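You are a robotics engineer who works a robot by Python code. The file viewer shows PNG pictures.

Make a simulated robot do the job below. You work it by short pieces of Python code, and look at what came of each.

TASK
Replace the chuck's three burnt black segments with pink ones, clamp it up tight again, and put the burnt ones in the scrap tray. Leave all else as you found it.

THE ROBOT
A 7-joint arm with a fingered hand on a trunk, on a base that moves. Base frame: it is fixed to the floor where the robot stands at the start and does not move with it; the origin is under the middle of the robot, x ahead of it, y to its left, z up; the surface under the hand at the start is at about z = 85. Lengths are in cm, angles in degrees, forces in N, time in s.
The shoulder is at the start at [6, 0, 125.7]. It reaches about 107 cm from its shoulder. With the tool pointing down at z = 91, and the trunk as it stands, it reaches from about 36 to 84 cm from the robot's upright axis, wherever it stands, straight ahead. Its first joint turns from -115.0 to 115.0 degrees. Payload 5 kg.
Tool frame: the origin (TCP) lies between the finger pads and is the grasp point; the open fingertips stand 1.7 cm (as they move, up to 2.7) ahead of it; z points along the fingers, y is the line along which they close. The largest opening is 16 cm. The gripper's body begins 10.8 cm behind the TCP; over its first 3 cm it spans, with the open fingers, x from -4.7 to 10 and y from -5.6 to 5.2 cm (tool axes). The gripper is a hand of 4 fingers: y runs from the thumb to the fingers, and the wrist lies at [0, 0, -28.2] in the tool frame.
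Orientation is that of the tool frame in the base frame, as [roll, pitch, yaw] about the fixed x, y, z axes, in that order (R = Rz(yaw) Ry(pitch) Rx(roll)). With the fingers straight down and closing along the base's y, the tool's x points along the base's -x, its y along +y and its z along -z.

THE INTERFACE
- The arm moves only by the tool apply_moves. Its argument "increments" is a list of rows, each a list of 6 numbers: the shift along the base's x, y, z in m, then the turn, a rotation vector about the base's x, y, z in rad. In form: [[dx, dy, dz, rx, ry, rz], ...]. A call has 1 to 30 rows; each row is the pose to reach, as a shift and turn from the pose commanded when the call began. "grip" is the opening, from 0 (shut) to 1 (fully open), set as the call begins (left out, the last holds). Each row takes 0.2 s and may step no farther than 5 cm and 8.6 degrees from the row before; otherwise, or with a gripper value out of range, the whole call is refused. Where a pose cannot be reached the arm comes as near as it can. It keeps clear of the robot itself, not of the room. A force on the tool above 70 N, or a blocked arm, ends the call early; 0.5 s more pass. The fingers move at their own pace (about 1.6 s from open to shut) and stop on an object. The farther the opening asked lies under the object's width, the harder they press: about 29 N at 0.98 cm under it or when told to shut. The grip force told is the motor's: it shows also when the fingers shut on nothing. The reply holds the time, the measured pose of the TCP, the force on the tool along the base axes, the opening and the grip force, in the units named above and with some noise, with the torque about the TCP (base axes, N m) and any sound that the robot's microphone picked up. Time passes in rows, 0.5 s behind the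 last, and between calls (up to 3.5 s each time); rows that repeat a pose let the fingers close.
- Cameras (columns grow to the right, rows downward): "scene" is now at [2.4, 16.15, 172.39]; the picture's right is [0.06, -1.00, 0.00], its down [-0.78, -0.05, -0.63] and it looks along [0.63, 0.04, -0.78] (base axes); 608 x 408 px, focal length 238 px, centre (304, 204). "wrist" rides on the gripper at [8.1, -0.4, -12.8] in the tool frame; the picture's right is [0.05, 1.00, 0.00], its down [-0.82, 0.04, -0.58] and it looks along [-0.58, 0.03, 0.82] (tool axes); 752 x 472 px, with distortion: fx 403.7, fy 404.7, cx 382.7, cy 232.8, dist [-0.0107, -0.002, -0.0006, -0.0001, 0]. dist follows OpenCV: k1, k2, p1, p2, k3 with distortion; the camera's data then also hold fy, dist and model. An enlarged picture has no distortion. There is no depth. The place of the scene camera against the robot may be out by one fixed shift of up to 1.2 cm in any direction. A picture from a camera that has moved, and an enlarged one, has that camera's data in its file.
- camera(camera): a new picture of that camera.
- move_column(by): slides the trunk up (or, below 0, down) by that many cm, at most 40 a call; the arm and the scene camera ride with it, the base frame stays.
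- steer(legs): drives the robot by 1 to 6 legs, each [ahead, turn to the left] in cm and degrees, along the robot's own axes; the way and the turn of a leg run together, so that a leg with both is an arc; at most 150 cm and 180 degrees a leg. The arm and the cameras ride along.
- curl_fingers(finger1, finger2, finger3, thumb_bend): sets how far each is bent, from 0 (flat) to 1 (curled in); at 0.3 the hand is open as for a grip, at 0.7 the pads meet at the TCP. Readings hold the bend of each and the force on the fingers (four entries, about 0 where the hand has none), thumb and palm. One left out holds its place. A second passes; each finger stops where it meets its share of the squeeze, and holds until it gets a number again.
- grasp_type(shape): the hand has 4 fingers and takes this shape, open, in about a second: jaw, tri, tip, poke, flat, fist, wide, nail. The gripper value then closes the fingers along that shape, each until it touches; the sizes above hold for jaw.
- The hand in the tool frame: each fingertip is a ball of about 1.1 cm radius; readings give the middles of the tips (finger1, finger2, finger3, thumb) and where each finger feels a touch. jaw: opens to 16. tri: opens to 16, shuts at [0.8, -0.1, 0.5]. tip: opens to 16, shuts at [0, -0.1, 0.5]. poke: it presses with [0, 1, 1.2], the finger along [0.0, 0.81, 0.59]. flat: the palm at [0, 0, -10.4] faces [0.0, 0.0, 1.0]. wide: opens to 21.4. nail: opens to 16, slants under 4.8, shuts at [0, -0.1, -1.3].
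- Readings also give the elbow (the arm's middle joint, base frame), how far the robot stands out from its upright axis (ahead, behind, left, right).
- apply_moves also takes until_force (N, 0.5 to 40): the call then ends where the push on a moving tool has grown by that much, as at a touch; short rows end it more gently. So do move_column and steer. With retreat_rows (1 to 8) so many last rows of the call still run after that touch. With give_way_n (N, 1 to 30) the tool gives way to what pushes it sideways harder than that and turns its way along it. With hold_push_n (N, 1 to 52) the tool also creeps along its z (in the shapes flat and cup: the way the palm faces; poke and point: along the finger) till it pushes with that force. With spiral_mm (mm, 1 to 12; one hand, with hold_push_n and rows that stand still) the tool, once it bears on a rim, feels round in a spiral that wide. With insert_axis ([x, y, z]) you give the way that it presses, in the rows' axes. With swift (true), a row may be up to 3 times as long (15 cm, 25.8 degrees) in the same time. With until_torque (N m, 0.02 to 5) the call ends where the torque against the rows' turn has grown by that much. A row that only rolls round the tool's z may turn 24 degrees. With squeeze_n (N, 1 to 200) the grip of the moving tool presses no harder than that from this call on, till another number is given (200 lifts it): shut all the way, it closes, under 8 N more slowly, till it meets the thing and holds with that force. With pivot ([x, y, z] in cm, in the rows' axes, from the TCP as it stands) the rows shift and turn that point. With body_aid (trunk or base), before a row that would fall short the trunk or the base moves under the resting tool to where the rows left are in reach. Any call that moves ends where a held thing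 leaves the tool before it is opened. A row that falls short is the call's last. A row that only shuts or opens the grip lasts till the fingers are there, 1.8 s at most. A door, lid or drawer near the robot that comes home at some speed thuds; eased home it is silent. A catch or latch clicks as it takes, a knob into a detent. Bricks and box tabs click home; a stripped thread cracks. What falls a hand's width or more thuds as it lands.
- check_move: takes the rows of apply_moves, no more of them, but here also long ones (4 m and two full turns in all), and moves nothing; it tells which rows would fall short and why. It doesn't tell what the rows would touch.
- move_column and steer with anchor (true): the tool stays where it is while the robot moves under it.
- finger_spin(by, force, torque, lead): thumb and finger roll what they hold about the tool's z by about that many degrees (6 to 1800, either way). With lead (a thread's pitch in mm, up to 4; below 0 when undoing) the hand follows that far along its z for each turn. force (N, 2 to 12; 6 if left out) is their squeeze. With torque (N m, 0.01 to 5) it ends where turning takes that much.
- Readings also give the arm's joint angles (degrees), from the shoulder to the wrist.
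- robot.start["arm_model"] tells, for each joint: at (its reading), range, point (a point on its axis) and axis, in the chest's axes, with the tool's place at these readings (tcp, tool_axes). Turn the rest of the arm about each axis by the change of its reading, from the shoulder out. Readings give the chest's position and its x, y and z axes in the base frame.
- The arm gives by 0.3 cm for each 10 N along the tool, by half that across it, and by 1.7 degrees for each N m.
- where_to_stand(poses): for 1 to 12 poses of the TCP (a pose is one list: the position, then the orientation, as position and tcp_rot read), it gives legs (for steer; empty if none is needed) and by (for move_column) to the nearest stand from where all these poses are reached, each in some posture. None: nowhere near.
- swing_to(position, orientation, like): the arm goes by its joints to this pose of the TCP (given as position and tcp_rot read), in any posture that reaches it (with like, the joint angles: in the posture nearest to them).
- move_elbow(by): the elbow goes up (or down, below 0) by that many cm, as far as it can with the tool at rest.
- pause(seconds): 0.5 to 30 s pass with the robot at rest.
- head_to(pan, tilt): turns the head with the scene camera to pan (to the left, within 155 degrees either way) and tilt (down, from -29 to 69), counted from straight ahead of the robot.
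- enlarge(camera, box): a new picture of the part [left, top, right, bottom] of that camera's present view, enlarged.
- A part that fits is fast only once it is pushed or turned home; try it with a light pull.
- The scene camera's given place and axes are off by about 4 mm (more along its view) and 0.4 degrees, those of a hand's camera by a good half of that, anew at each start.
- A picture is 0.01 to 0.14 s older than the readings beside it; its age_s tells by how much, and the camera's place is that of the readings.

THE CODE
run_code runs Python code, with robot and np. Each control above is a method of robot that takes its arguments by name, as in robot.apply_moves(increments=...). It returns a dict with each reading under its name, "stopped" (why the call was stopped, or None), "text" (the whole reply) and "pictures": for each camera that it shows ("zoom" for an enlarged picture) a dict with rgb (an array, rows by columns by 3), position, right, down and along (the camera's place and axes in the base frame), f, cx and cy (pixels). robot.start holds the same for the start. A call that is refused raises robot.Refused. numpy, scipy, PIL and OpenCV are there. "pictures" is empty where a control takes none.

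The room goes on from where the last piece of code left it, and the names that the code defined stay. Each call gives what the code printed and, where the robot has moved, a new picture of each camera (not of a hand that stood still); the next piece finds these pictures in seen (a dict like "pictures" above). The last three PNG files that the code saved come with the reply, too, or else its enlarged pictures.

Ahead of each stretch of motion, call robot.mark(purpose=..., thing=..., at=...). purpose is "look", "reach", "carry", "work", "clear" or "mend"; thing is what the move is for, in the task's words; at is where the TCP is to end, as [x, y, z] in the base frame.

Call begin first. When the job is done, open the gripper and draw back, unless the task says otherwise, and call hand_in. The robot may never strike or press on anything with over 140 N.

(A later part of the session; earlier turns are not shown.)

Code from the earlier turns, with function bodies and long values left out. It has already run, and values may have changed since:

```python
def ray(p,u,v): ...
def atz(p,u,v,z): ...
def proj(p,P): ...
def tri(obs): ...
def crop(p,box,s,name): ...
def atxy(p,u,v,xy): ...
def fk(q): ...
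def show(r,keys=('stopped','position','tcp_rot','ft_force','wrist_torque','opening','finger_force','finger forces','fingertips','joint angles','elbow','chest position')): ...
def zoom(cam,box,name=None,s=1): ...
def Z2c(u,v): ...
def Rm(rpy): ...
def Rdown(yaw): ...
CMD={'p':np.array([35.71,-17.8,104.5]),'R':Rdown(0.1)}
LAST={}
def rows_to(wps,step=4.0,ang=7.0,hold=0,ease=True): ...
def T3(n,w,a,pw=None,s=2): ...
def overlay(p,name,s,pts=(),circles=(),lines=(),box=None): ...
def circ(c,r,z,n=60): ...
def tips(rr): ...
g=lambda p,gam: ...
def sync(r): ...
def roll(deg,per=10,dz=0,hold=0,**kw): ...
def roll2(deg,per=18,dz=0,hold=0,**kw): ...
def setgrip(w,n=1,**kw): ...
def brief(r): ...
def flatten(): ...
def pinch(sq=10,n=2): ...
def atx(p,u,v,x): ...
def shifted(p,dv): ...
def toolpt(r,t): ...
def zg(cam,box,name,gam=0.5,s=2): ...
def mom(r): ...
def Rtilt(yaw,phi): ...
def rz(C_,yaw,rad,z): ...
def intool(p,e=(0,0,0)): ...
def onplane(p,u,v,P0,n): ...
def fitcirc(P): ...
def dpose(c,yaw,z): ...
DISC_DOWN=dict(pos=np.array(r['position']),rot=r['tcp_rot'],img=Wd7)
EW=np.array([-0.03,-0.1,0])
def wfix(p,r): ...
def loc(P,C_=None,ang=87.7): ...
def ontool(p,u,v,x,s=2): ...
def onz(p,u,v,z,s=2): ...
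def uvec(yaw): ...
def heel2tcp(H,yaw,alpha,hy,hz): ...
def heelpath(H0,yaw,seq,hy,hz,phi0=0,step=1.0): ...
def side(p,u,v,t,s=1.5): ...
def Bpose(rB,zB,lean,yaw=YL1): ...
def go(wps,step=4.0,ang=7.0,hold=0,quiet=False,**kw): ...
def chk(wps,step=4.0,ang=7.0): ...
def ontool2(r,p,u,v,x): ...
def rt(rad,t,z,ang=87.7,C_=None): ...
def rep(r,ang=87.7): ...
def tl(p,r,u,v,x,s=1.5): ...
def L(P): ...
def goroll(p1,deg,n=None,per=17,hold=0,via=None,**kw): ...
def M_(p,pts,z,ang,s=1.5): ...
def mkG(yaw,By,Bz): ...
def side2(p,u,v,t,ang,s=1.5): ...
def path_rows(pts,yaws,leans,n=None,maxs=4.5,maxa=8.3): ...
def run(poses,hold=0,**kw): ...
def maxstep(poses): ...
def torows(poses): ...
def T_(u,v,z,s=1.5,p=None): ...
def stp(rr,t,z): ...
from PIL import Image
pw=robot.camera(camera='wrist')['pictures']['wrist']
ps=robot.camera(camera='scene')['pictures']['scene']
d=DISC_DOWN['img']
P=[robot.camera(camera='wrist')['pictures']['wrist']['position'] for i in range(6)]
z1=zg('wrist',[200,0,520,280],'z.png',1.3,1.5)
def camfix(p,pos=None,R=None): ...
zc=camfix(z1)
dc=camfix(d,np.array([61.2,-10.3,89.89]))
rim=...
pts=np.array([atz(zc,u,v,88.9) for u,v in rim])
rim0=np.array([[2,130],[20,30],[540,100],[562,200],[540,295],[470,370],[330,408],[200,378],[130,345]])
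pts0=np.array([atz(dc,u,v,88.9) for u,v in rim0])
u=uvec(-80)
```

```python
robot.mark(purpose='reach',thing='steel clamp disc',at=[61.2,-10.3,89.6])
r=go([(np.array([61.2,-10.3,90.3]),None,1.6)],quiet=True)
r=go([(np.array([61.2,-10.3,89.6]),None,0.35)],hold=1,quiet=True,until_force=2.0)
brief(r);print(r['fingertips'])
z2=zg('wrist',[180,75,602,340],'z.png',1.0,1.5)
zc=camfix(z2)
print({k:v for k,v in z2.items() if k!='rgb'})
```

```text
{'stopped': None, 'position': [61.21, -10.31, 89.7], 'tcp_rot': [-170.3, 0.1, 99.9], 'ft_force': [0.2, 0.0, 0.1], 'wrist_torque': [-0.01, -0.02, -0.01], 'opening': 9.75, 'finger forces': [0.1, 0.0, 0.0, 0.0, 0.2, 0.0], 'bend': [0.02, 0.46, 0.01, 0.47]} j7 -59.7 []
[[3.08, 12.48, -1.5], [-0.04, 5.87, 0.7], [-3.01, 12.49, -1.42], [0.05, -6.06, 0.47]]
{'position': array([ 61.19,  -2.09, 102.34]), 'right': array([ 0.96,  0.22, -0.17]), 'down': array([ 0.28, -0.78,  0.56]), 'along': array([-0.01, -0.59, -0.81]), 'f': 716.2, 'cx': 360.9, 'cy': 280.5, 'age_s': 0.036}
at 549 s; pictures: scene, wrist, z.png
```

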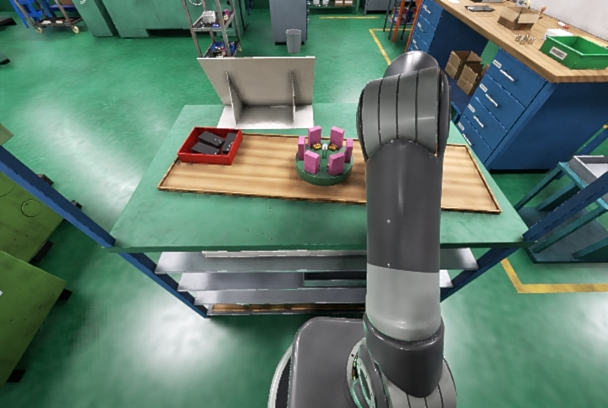

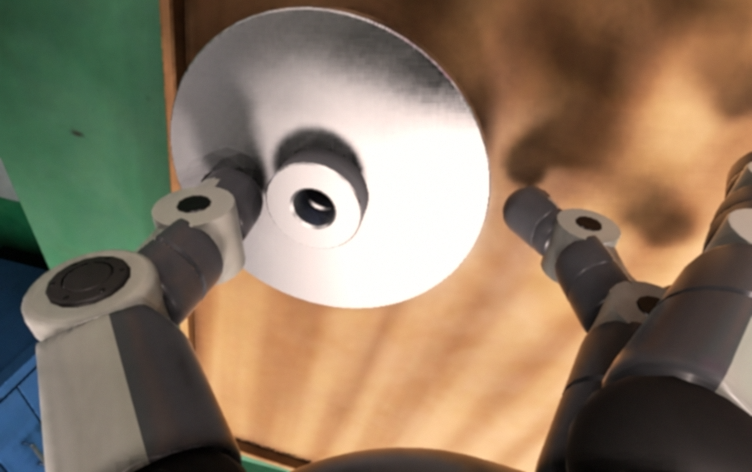

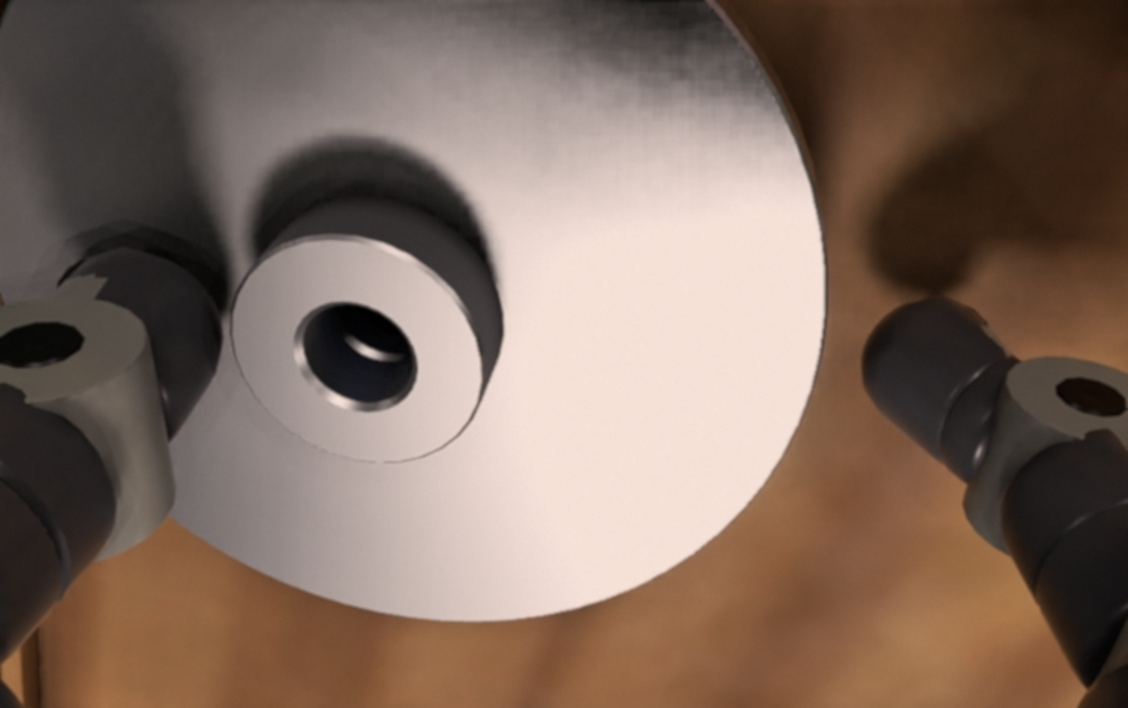

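```python
pw=camfix(seen['wrist']); 
rim=np.array([[171,140],[190,62],[235,24],[305,7],[380,24],[440,68],[478,125],[490,185],[475,252],[425,294],[360,308],[290,296],[250,275]],float)
def discfit(p,rim,R0=6.4,z0=88.9):
    from scipy.optimize import brentq
    f=lambda z: fitcirc(np.array([atz(p,u,v,z)[:2] for u,v in rim]))[2]-R0
    z=brentq(f,z0-2,z0+2); c=fitcirc(np.array([atz(p,u,v,z)[:2] for u,v in rim])); return np.array([c[0],c[1],z])
c=discfit(pw,rim); print(c, 'tool',CMD['R'].inv().apply(c-CMD['p']))
for z in (90.1,90.2,90.3,90.4):
    h=atz(zc,356/1.5,356/1.5,z); print(h,'tool',CMD['R'].inv().apply(h-CMD['p']))
dc=camfix(d,np.array([61.2,-10.3,89.89]))
for z in (90.2,90.3):
    h=atz(dc,251,232,z); print('then',h,'tool',CMD['R'].inv().apply(h-np.array([61.2,-10.3,89.89])))
print(EW)
```

```text
[ 58.74 -10.66  88.84] tool [ 0.07 -2.32  1.16]
[ 58.68 -10.69  90.1 ] tool [ 0.05 -2.6  -0.06]
[ 58.7  -10.62  90.2 ] tool [ 0.12 -2.58 -0.17]
[ 58.73 -10.55  90.3 ] tool [ 0.19 -2.56 -0.27]
[ 58.75 -10.48  90.4 ] tool [ 0.25 -2.54 -0.38]
then [ 58.83 -10.72  90.2 ] tool [-0.   -2.43  0.1 ]
then [ 58.85 -10.65  90.3 ] tool [ 0.06 -2.41 -0.  ]
[-0.03 -0.1   0.  ]
at 549 s; pictures: none, as the robot has not moved
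```

```python
r=setgrip(0,n=3,squeeze_n=200)
brief(r);print(r['fingertips'],r['finger_force'])
z2=zg('wrist',[180,75,602,340],'z.png',1.0,1.5)
```

```text
{'stopped': None, 'position': [61.23, -10.32, 89.68], 'tcp_rot': [-170.1, 0.0, 99.9], 'mean force': [0.73, -0.04, 0.18], 'ft_force': [1.2, 0.3, 0.0], 'wrist_torque': [-0.01, 0.01, -0.02], 'opening': 7.86, 'finger forces': [0.0, 27.5, 0.0, 0.0, 29.9, 0.0], 'bend': [0.22, 0.52, 0.16, 0.49], 'touch': [None, [0.12, 4.01, 0.67], None, [0.03, -4.86, 0.47]]} j7 -59.7 []
[[2.99, 10.08, 0.12], [-0.01, 4.69, 0.58], [-3.02, 10.77, -0.06], [-0.04, -5.53, 0.41]] 29.3
at 551 s; pictures: scene, wrist, z.png
```

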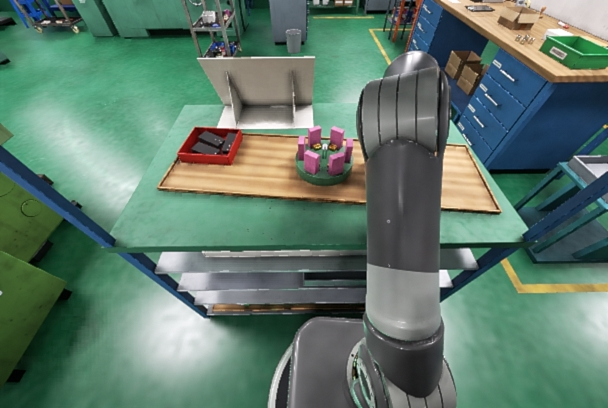

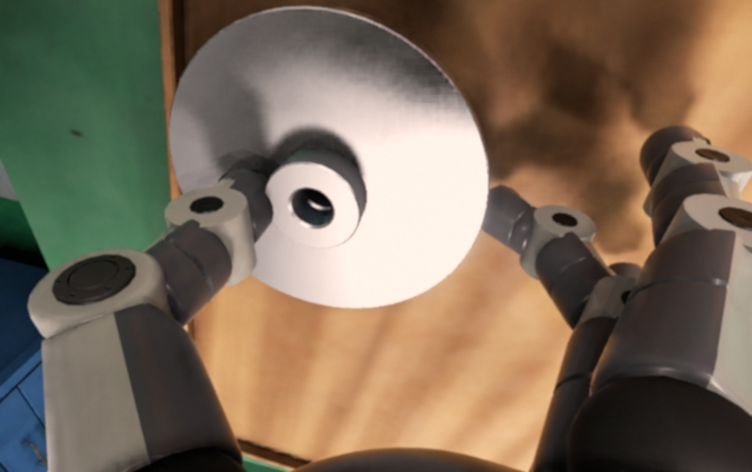

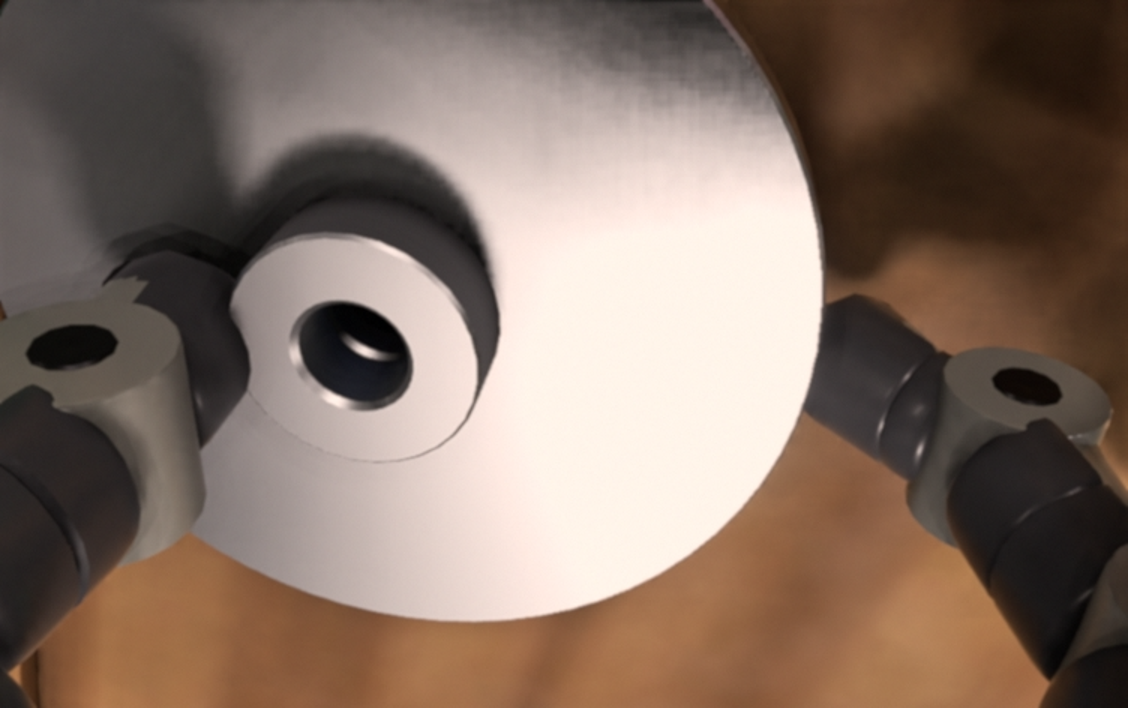

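```python
robot.mark(purpose='carry',thing='steel clamp disc',at=[69.2,14.4,92.5])
p0=CMD['p'].copy()
r=go([(p0+[0,0,0.8],None,0.4),(p0+[0,0,2.5],None,0.85)],hold=2,quiet=True)
brief(r);print(r['fingertips'],r['finger_force'])
z2=zg('wrist',[180,75,602,340],'z.png',1.0,1.5)
```

```text
{'stopped': None, 'position': [61.3, -10.4, 92.17], 'tcp_rot': [-169.9, 0.1, 99.9], 'mean force': [0.17, 0.06, -9.22], 'ft_force': [0.1, 0.3, -9.0], 'wrist_torque': [0.04, -0.25, 0.01], 'opening': 7.88, 'finger forces': [0.0, 26.7, 0.0, 0.0, 27.9, 0.0], 'bend': [0.27, 0.52, 0.22, 0.49], 'touch': [None, [0.16, 4.1, 0.77], None, [0.07, -4.67, 0.36]]} j7 -61.1 []
[[3.03, 9.45, 0.5], [0.0, 4.8, 0.67], [-3.01, 10.01, 0.29], [-0.04, -5.53, 0.41]] 29.2
at 553 s; pictures: scene, wrist, z.png
```

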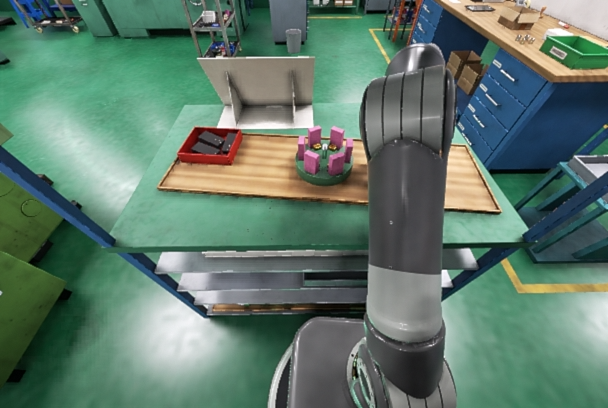

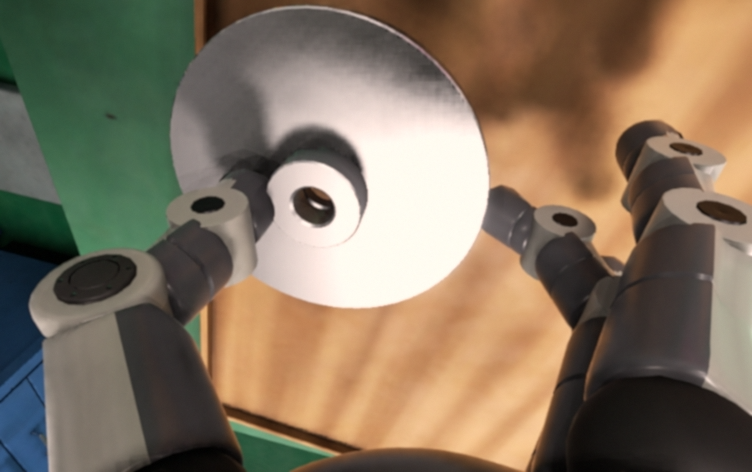

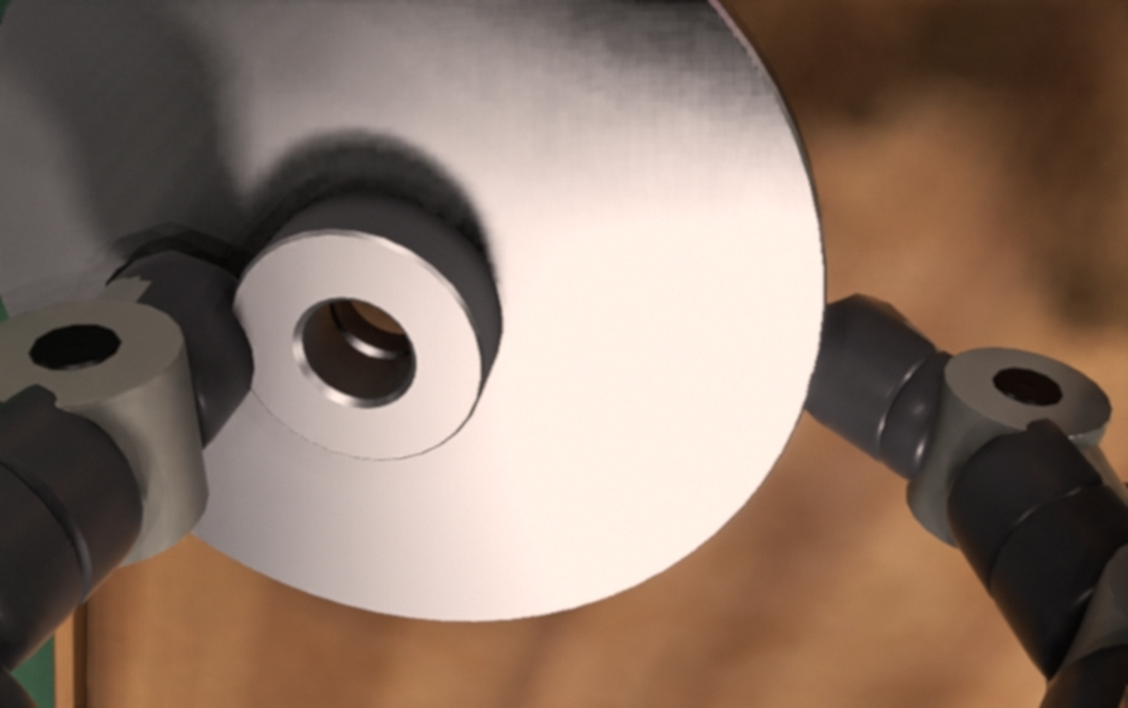

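```python
p0=CMD['p'].copy()
pts=[p0,(61.35,-9.6,96.2),(62.5,-5.2,100.4),(66,5,101.3),(68.7,12.9,100.9),(69.15,14.42,100.4)]
yaws=[-80,-78,-68,-48,-34,-32.3]
poses=path_rows(pts,yaws,[9.7]*6,maxs=[1.6,2.2,2.6,2.2,0.9],maxa=6)
print(len(poses))
r=run(poses,hold=2)
brief(r);print(r['fingertips'],r['finger_force'])
Image.fromarray(g(robot.camera(camera='wrist')['pictures']['wrist'],0.8)).resize((1504,944),Image.BICUBIC).save('w.png')
sz=zg('scene',[280,110,370,200],'s.png',0.8,1.5)
```

```text
16
{'stopped': None, 'position': [69.14, 14.29, 100.42], 'tcp_rot': [-170.2, -0.1, 147.9], 'mean force': [-0.08, -0.17, -9.11], 'ft_force': [0.3, -0.2, -9.5], 'wrist_torque': [0.2, -0.17, 0.01], 'opening': 7.87, 'finger forces': [0.0, 26.6, 0.0, 0.1, 28.2, 0.0], 'bend': [0.27, 0.52, 0.22, 0.49], 'touch': [None, [0.17, 4.07, 0.65], None, [0.14, -4.75, 0.33]]} j7 -91.2 []
[[3.03, 9.45, 0.5], [0.0, 4.8, 0.67], [-3.01, 10.01, 0.29], [-0.04, -5.53, 0.41]] 28.8
at 557 s; pictures: scene, wrist, w.png, s.png
```

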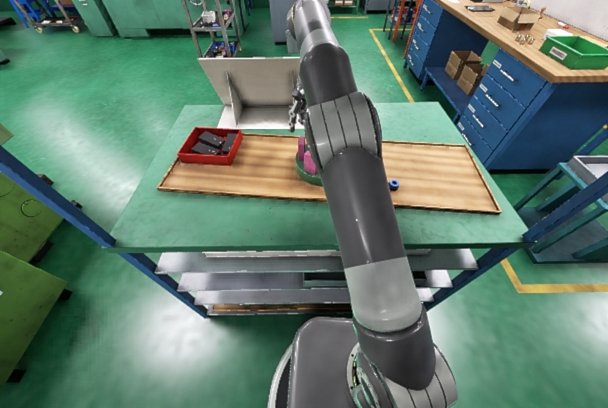

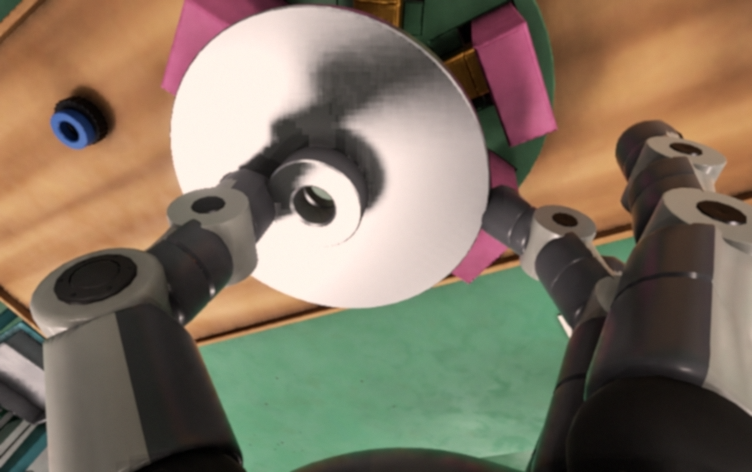

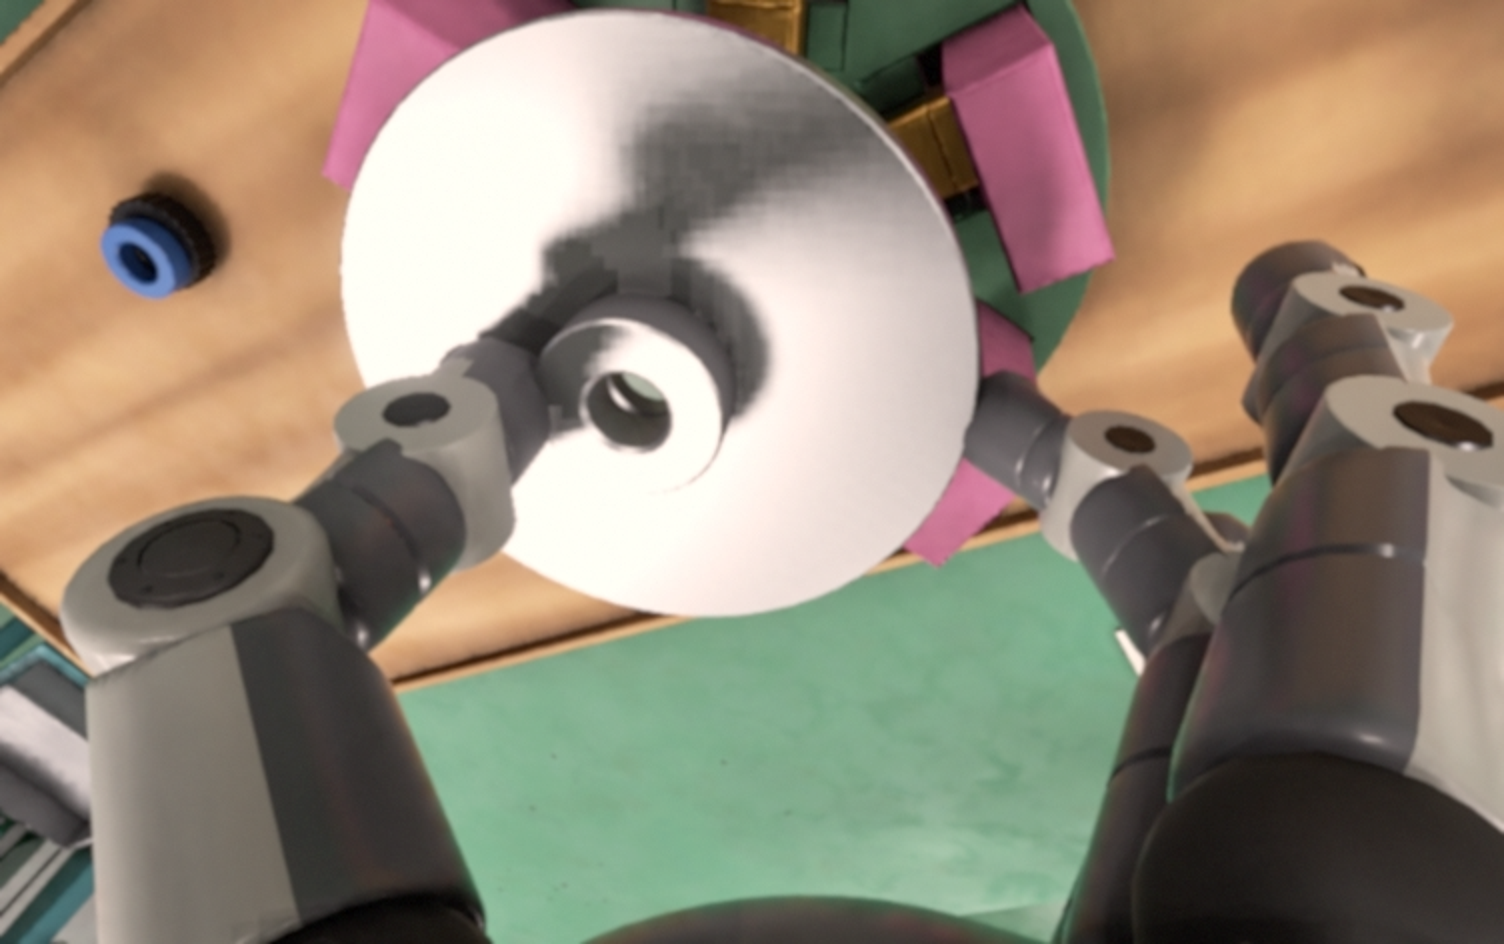

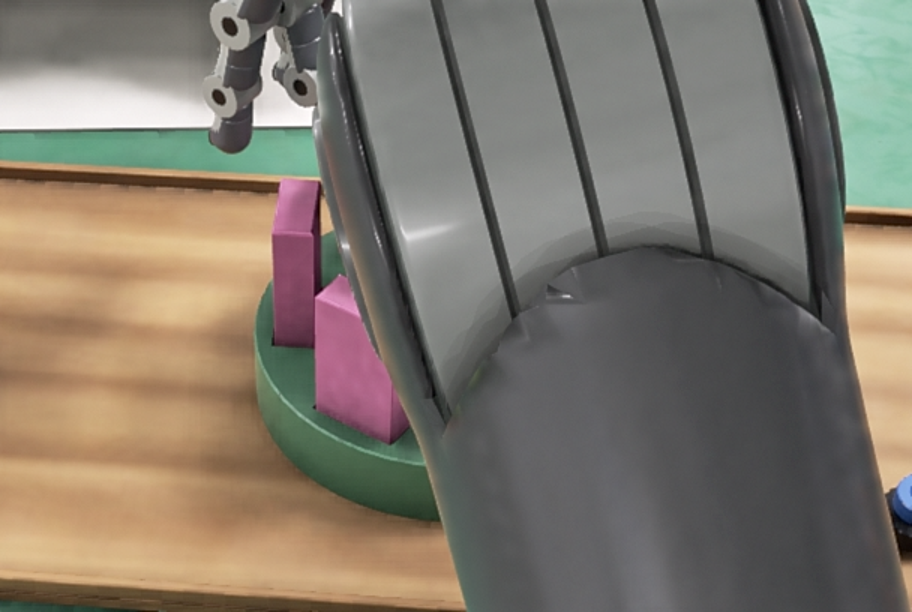

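```python
pw=camfix(robot.camera(camera='wrist')['pictures']['wrist'])
rim=np.array([[342,270],[375,133],[470,45],[610,10],[760,45],[880,133],[955,245],[979,370],[950,497],[850,585],[720,615],[580,590],[505,553]],float)/2
c=discfit(pw,rim,z0=99.6); print('disc',c,'tool',CMD['R'].inv().apply(c-CMD['p']))
for n,(u,v),a in [('87 in far',(1022,292),87.7),('87 out far',(1114,258),87.7),('87 out near',(1050,42),87.7),('87 in near',(948,93),87.7),('27 out',(940,565),27.7),('207 out',(323,176),207.7)]:
    for z in (96.74,96.85):
        X=atz(pw,u/2,v/2,z); print(n,z,X,loc(X,ang=a),end=' | ')
    print()
za=zg('wrist',[420,0,620,160],'a.png',0.8,1.5)
zb=zg('wrist',[120,0,320,160],'b.png',0.8,1.5)
zc_=zg('wrist',[400,140,600,300],'c.png',0.8,1.5)
```

```text
disc [67.73 12.36 99.61] tool [ 0.1  -2.33  1.2 ]
87 in far 96.74 [70.21 19.26 96.74] [ 6.85 -2.09] | 87 in far 96.85 [70.17 19.26 96.85] [ 6.85 -2.04] | 
87 out far 96.74 [70.28 21.08 96.74] [ 8.67 -2.09] | 87 out far 96.85 [70.24 21.07 96.85] [ 8.66 -2.04] | 
87 out near 96.74 [66.05 21.22 96.74] [8.64 2.15] | 87 out near 96.85 [66.03 21.22 96.85] [8.64 2.17] | 
87 in near 96.74 [66.01 19.36 96.74] [6.78 2.12] | 87 in near 96.85 [65.99 19.37 96.85] [6.79 2.14] | 
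27 out 96.74 [76.46 14.9  96.74] [ 8.74 -1.88] | 27 out 96.85 [76.37 14.93 96.85] [ 8.68 -1.81] | 
207 out 96.74 [61.29  6.71 96.74] [8.5  2.08] | 207 out 96.85 [61.3   6.8  96.85] [8.45 2.  ] | 
at 557 s; pictures: a.png, b.png, c.png
```

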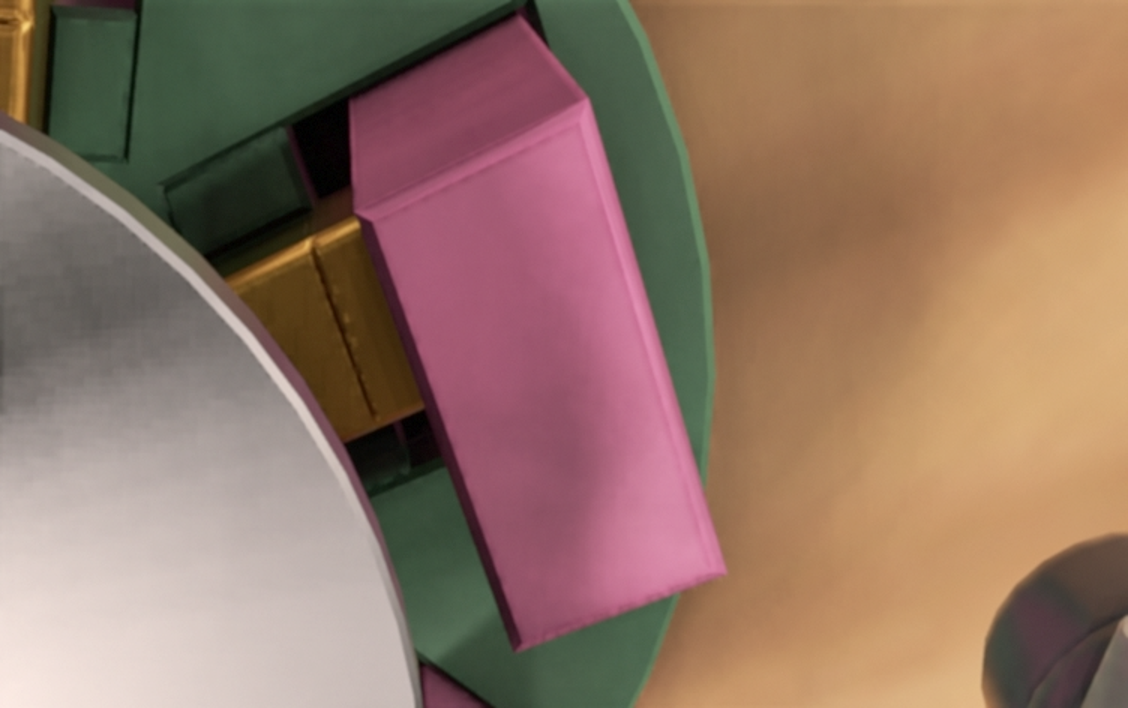

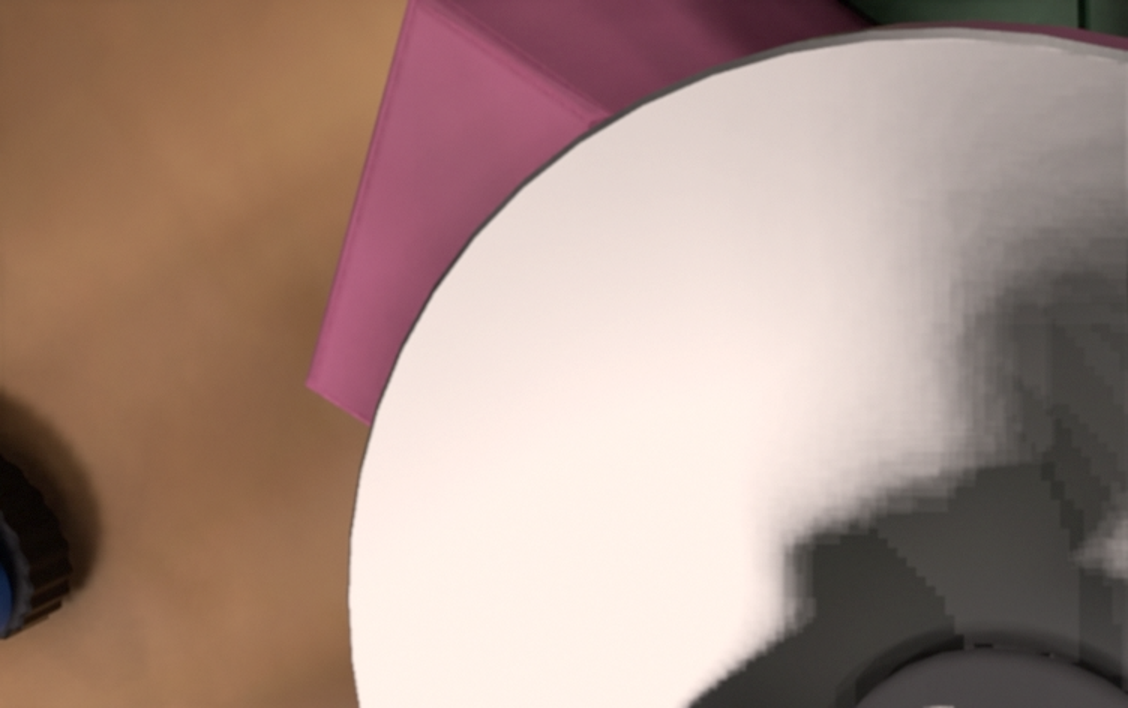

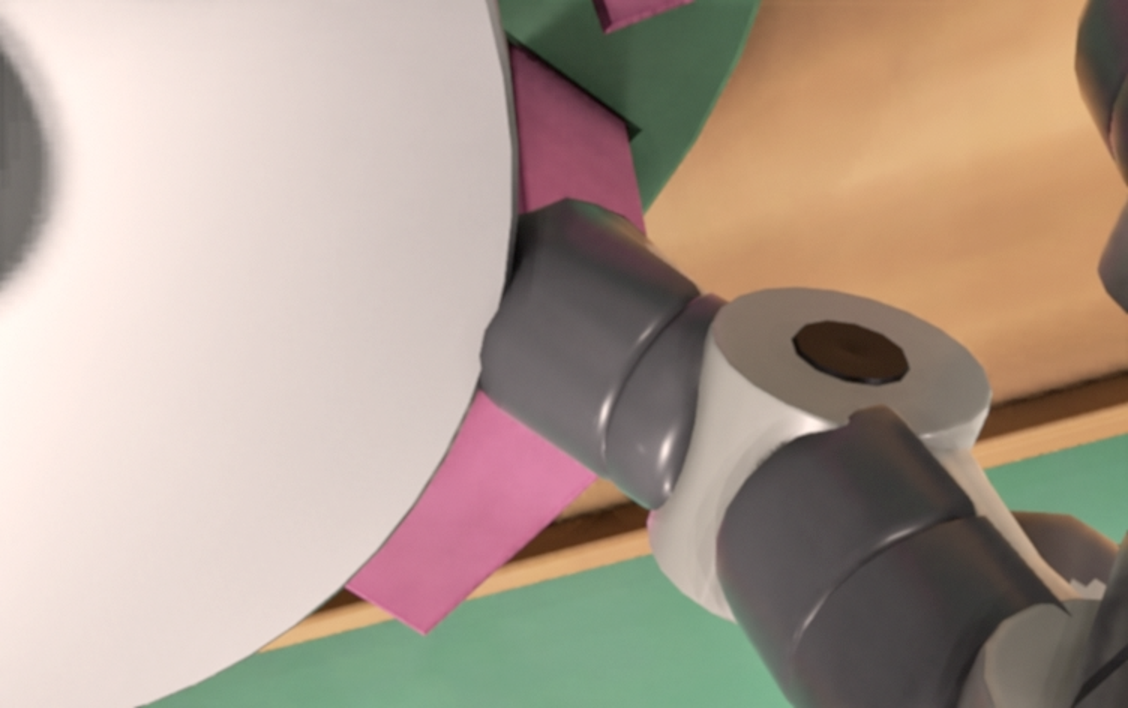

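```python
r=go([(np.array([69.27,14.59,98.7]),None,0.9)],quiet=True)
r=go([(np.array([69.27,14.59,97.1]),None,0.5)],hold=1,quiet=True,until_force=2.5)
brief(r);print(r['fingertips'],r['finger_force'])
pw=camfix(robot.camera(camera='wrist')['pictures']['wrist'])
Image.fromarray(g(pw,0.9)).resize((1504,944),Image.BICUBIC).save('w.png')
za=zg('wrist',[262,165,366,240],'a.png',0.8,1.5)
```

```text
{'stopped': None, 'position': [69.09, 14.43, 97.16], 'tcp_rot': [-170.2, -0.1, 147.9], 'ft_force': [-0.2, -0.1, -9.9], 'wrist_torque': [0.18, -0.17, -0.03], 'opening': 7.87, 'finger forces': [0.1, 26.5, 0.0, 0.0, 28.0, 0.0], 'bend': [0.27, 0.52, 0.22, 0.49], 'touch': [None, [0.08, 4.11, 0.69], None, [0.13, -4.67, 0.4]]} j7 -86.6 []
[[3.03, 9.45, 0.5], [0.0, 4.8, 0.67], [-3.01, 10.01, 0.29], [-0.04, -5.53, 0.41]] 29.2
at 560 s; pictures: scene, wrist, w.png, a.png
```

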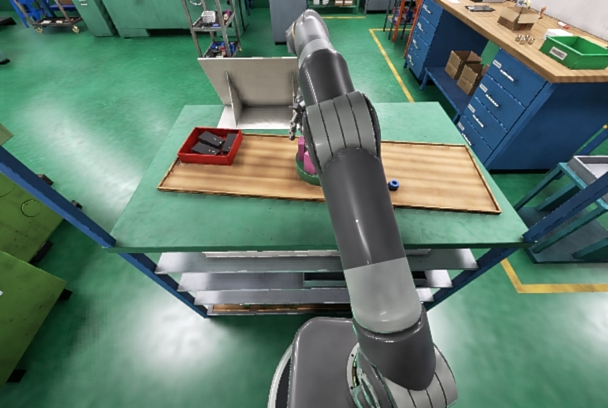

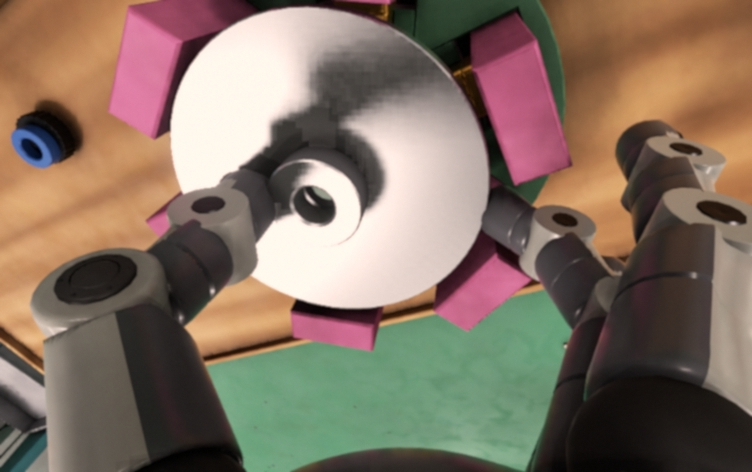

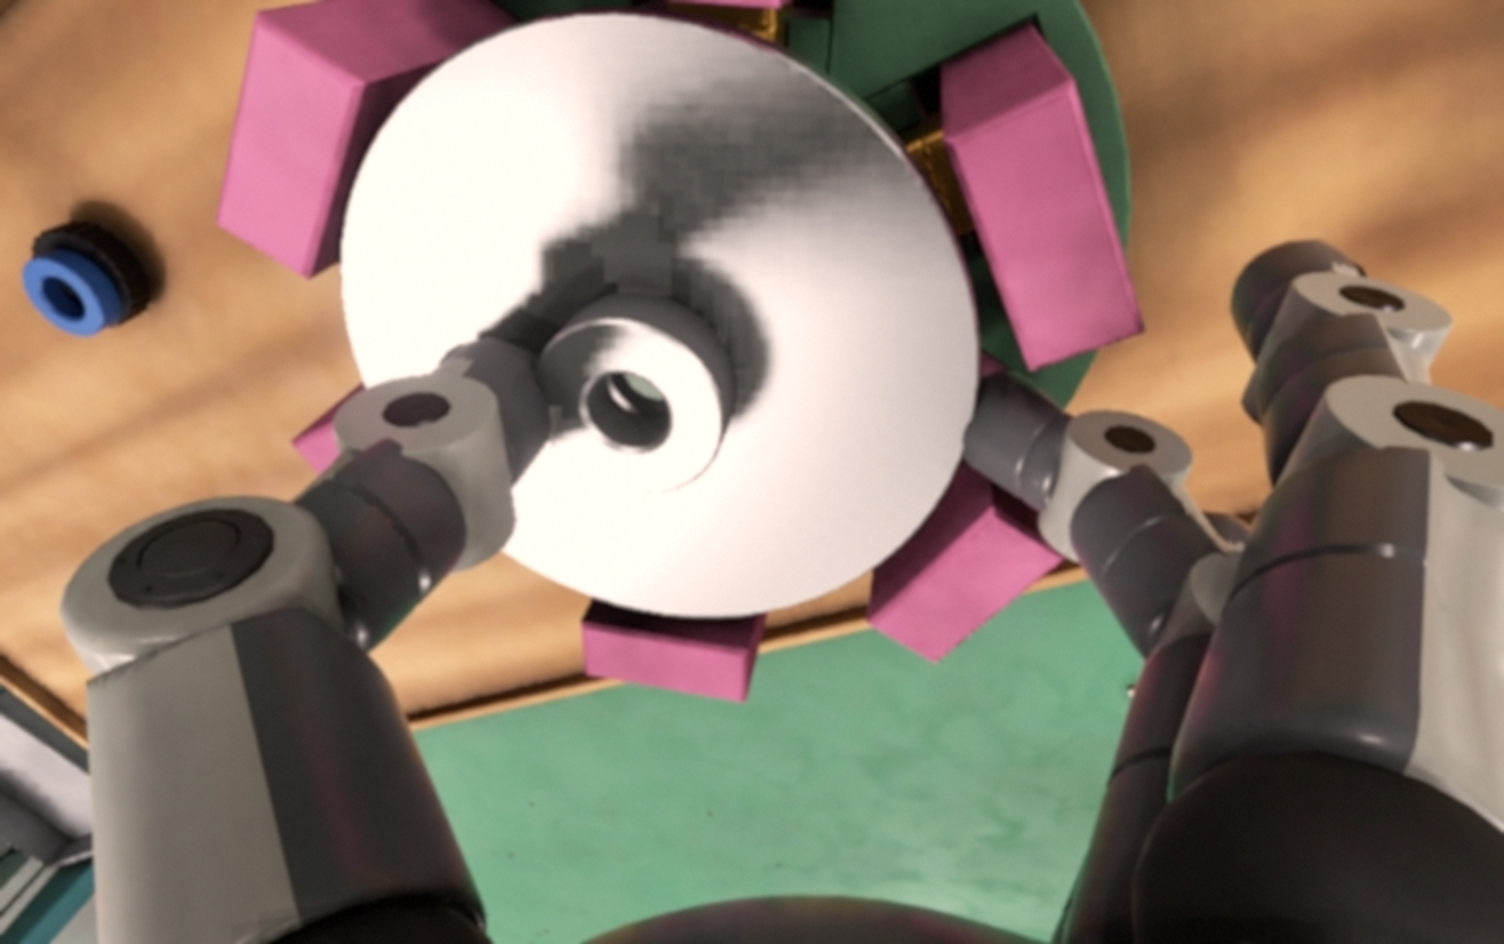

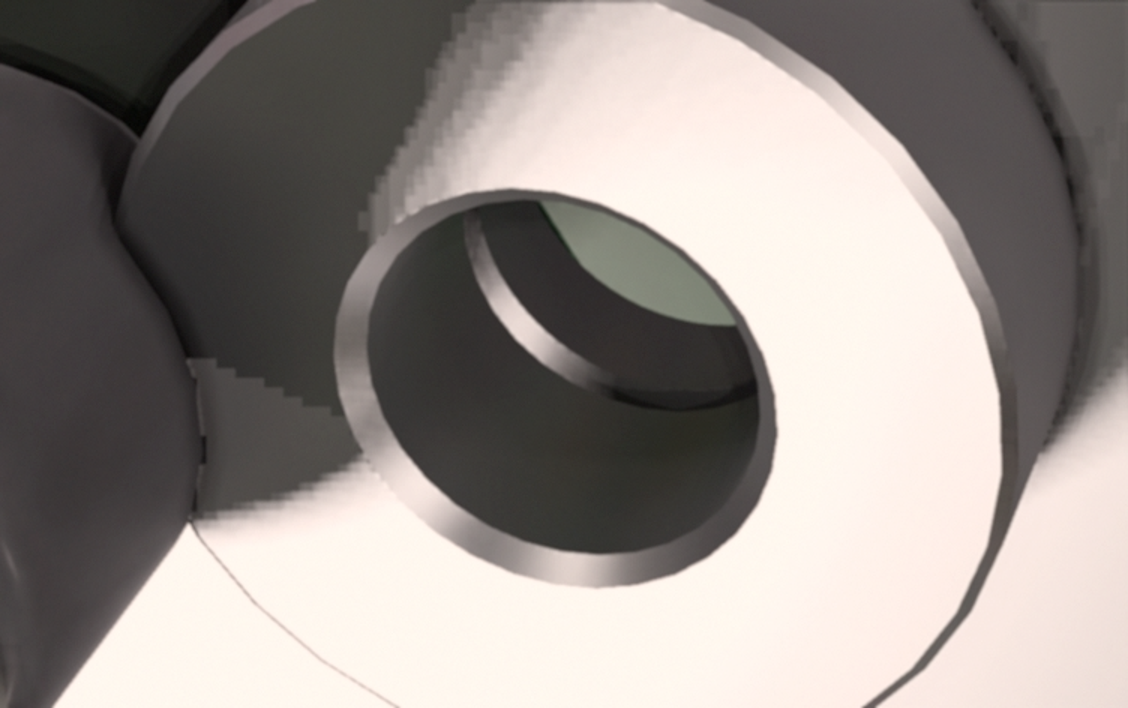

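```python
from scipy.optimize import least_squares
obs=[(87.7,6.8,-2.1,(1032,369)),(87.7,8.63,-2.1,(1143,330)),(87.7,8.63,2.1,(1074,79)),(87.7,6.8,2.1,(945,140)),
(27.7,8.63,-2.1,(936,661)),(27.7,6.8,-2.1,(868,621)),(27.7,8.63,2.1,(1062,561)),(27.7,6.8,2.1,(993,505)),
(327.7,8.63,2.1,(746,701)),(327.7,8.63,-2.1,(587,675)),(327.7,6.8,-2.1,(584,620)),(327.7,6.8,2.1,(748,646)),
(207.7,8.63,2.1,(217,222)),(207.7,6.8,2.1,(308,277)),(207.7,6.8,-2.1,(360,85)),(207.7,8.63,-2.1,(259,12)),
(267.7,8.63,-2.1,(292,440))]
def res(x):
    o=[]
    for a,rr,t,(u,v) in obs:
        X=atz(pw,u/2,v/2,x[2]); A=np.radians(a+x[3])
        o+=list(X[:2]-(x[:2]+rr*np.array([np.cos(A),np.sin(A)])+t*np.array([-np.sin(A),np.cos(A)])))
    return np.array(o)
s=least_squares(res,[67.85,12.5,96.74,0]); print(s.x); print(np.round(s.fun.reshape(-1,2),2))
c=discfit(pw,rim,z0=96.3); print('disc',c)
zc=camfix(za)
hole=np.array([[335,350],[370,243],[510,189],[650,226],[750,330],[777,430],[730,540],[600,587],[470,550],[370,460]])/1.5
for z in (c[2]+1.3,c[2]+1.4,c[2]+1.5):
    print(z,fitcirc(np.array([atz(zc,u,v,z)[:2] for u,v in hole])))
```

```text
[68.03 12.65 96.54  0.3 ]
[[ 0.04 -0.06]
 [ 0.01 -0.02]
 [-0.02  0.02]
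 [-0.   -0.1 ]
 [ 0.06  0.09]
 [-0.01  0.01]
 [ 0.13 -0.12]
 [-0.1  -0.03]
 [ 0.08  0.  ]
 [ 0.12 -0.06]
 [-0.03  0.14]
 [-0.1   0.09]
 [-0.04  0.  ]
 [-0.01  0.04]
 [-0.02 -0.06]
 [-0.05  0.03]
 [-0.05  0.02]]
disc [67.83 12.55 96.28]
97.58137270703965 [67.79 12.53  0.9 ]
97.68137270703966 [67.76 12.6   0.89]
97.78137270703965 [67.72 12.66  0.89]
at 560 s; pictures: none, as the robot has not moved
```

```python
r=go([(np.array([69.44,14.72,96.95]),None,0.3),(np.array([69.44,14.72,95.6]),None,0.3)],hold=1,quiet=True,until_force=3)
brief(r);print(r['fingertips'],r['finger_force'])
pw=camfix(robot.camera(camera='wrist')['pictures']['wrist'])
Image.fromarray(g(pw,0.9)).resize((1504,944),Image.BICUBIC).save('w.png')
za=zg('wrist',[262,165,366,240],'a.png',0.8,1.5)
```

```text
{'stopped': None, 'position': [69.37, 14.68, 95.74], 'tcp_rot': [-170.2, -0.1, 147.9], 'ft_force': [0.5, 0.1, -9.7], 'wrist_torque': [0.24, -0.14, 0.01], 'opening': 7.87, 'finger forces': [0.0, 26.5, 0.1, 0.0, 27.9, 0.0], 'bend': [0.27, 0.52, 0.22, 0.49], 'touch': [None, [0.09, 4.03, 0.77], None, [0.16, -4.67, 0.27]]} j7 -85.2 []
[[3.03, 9.45, 0.5], [0.0, 4.8, 0.67], [-3.01, 10.01, 0.29], [-0.04, -5.53, 0.41]] 29.2
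at 561 s; pictures: scene, wrist, w.png, a.png
```

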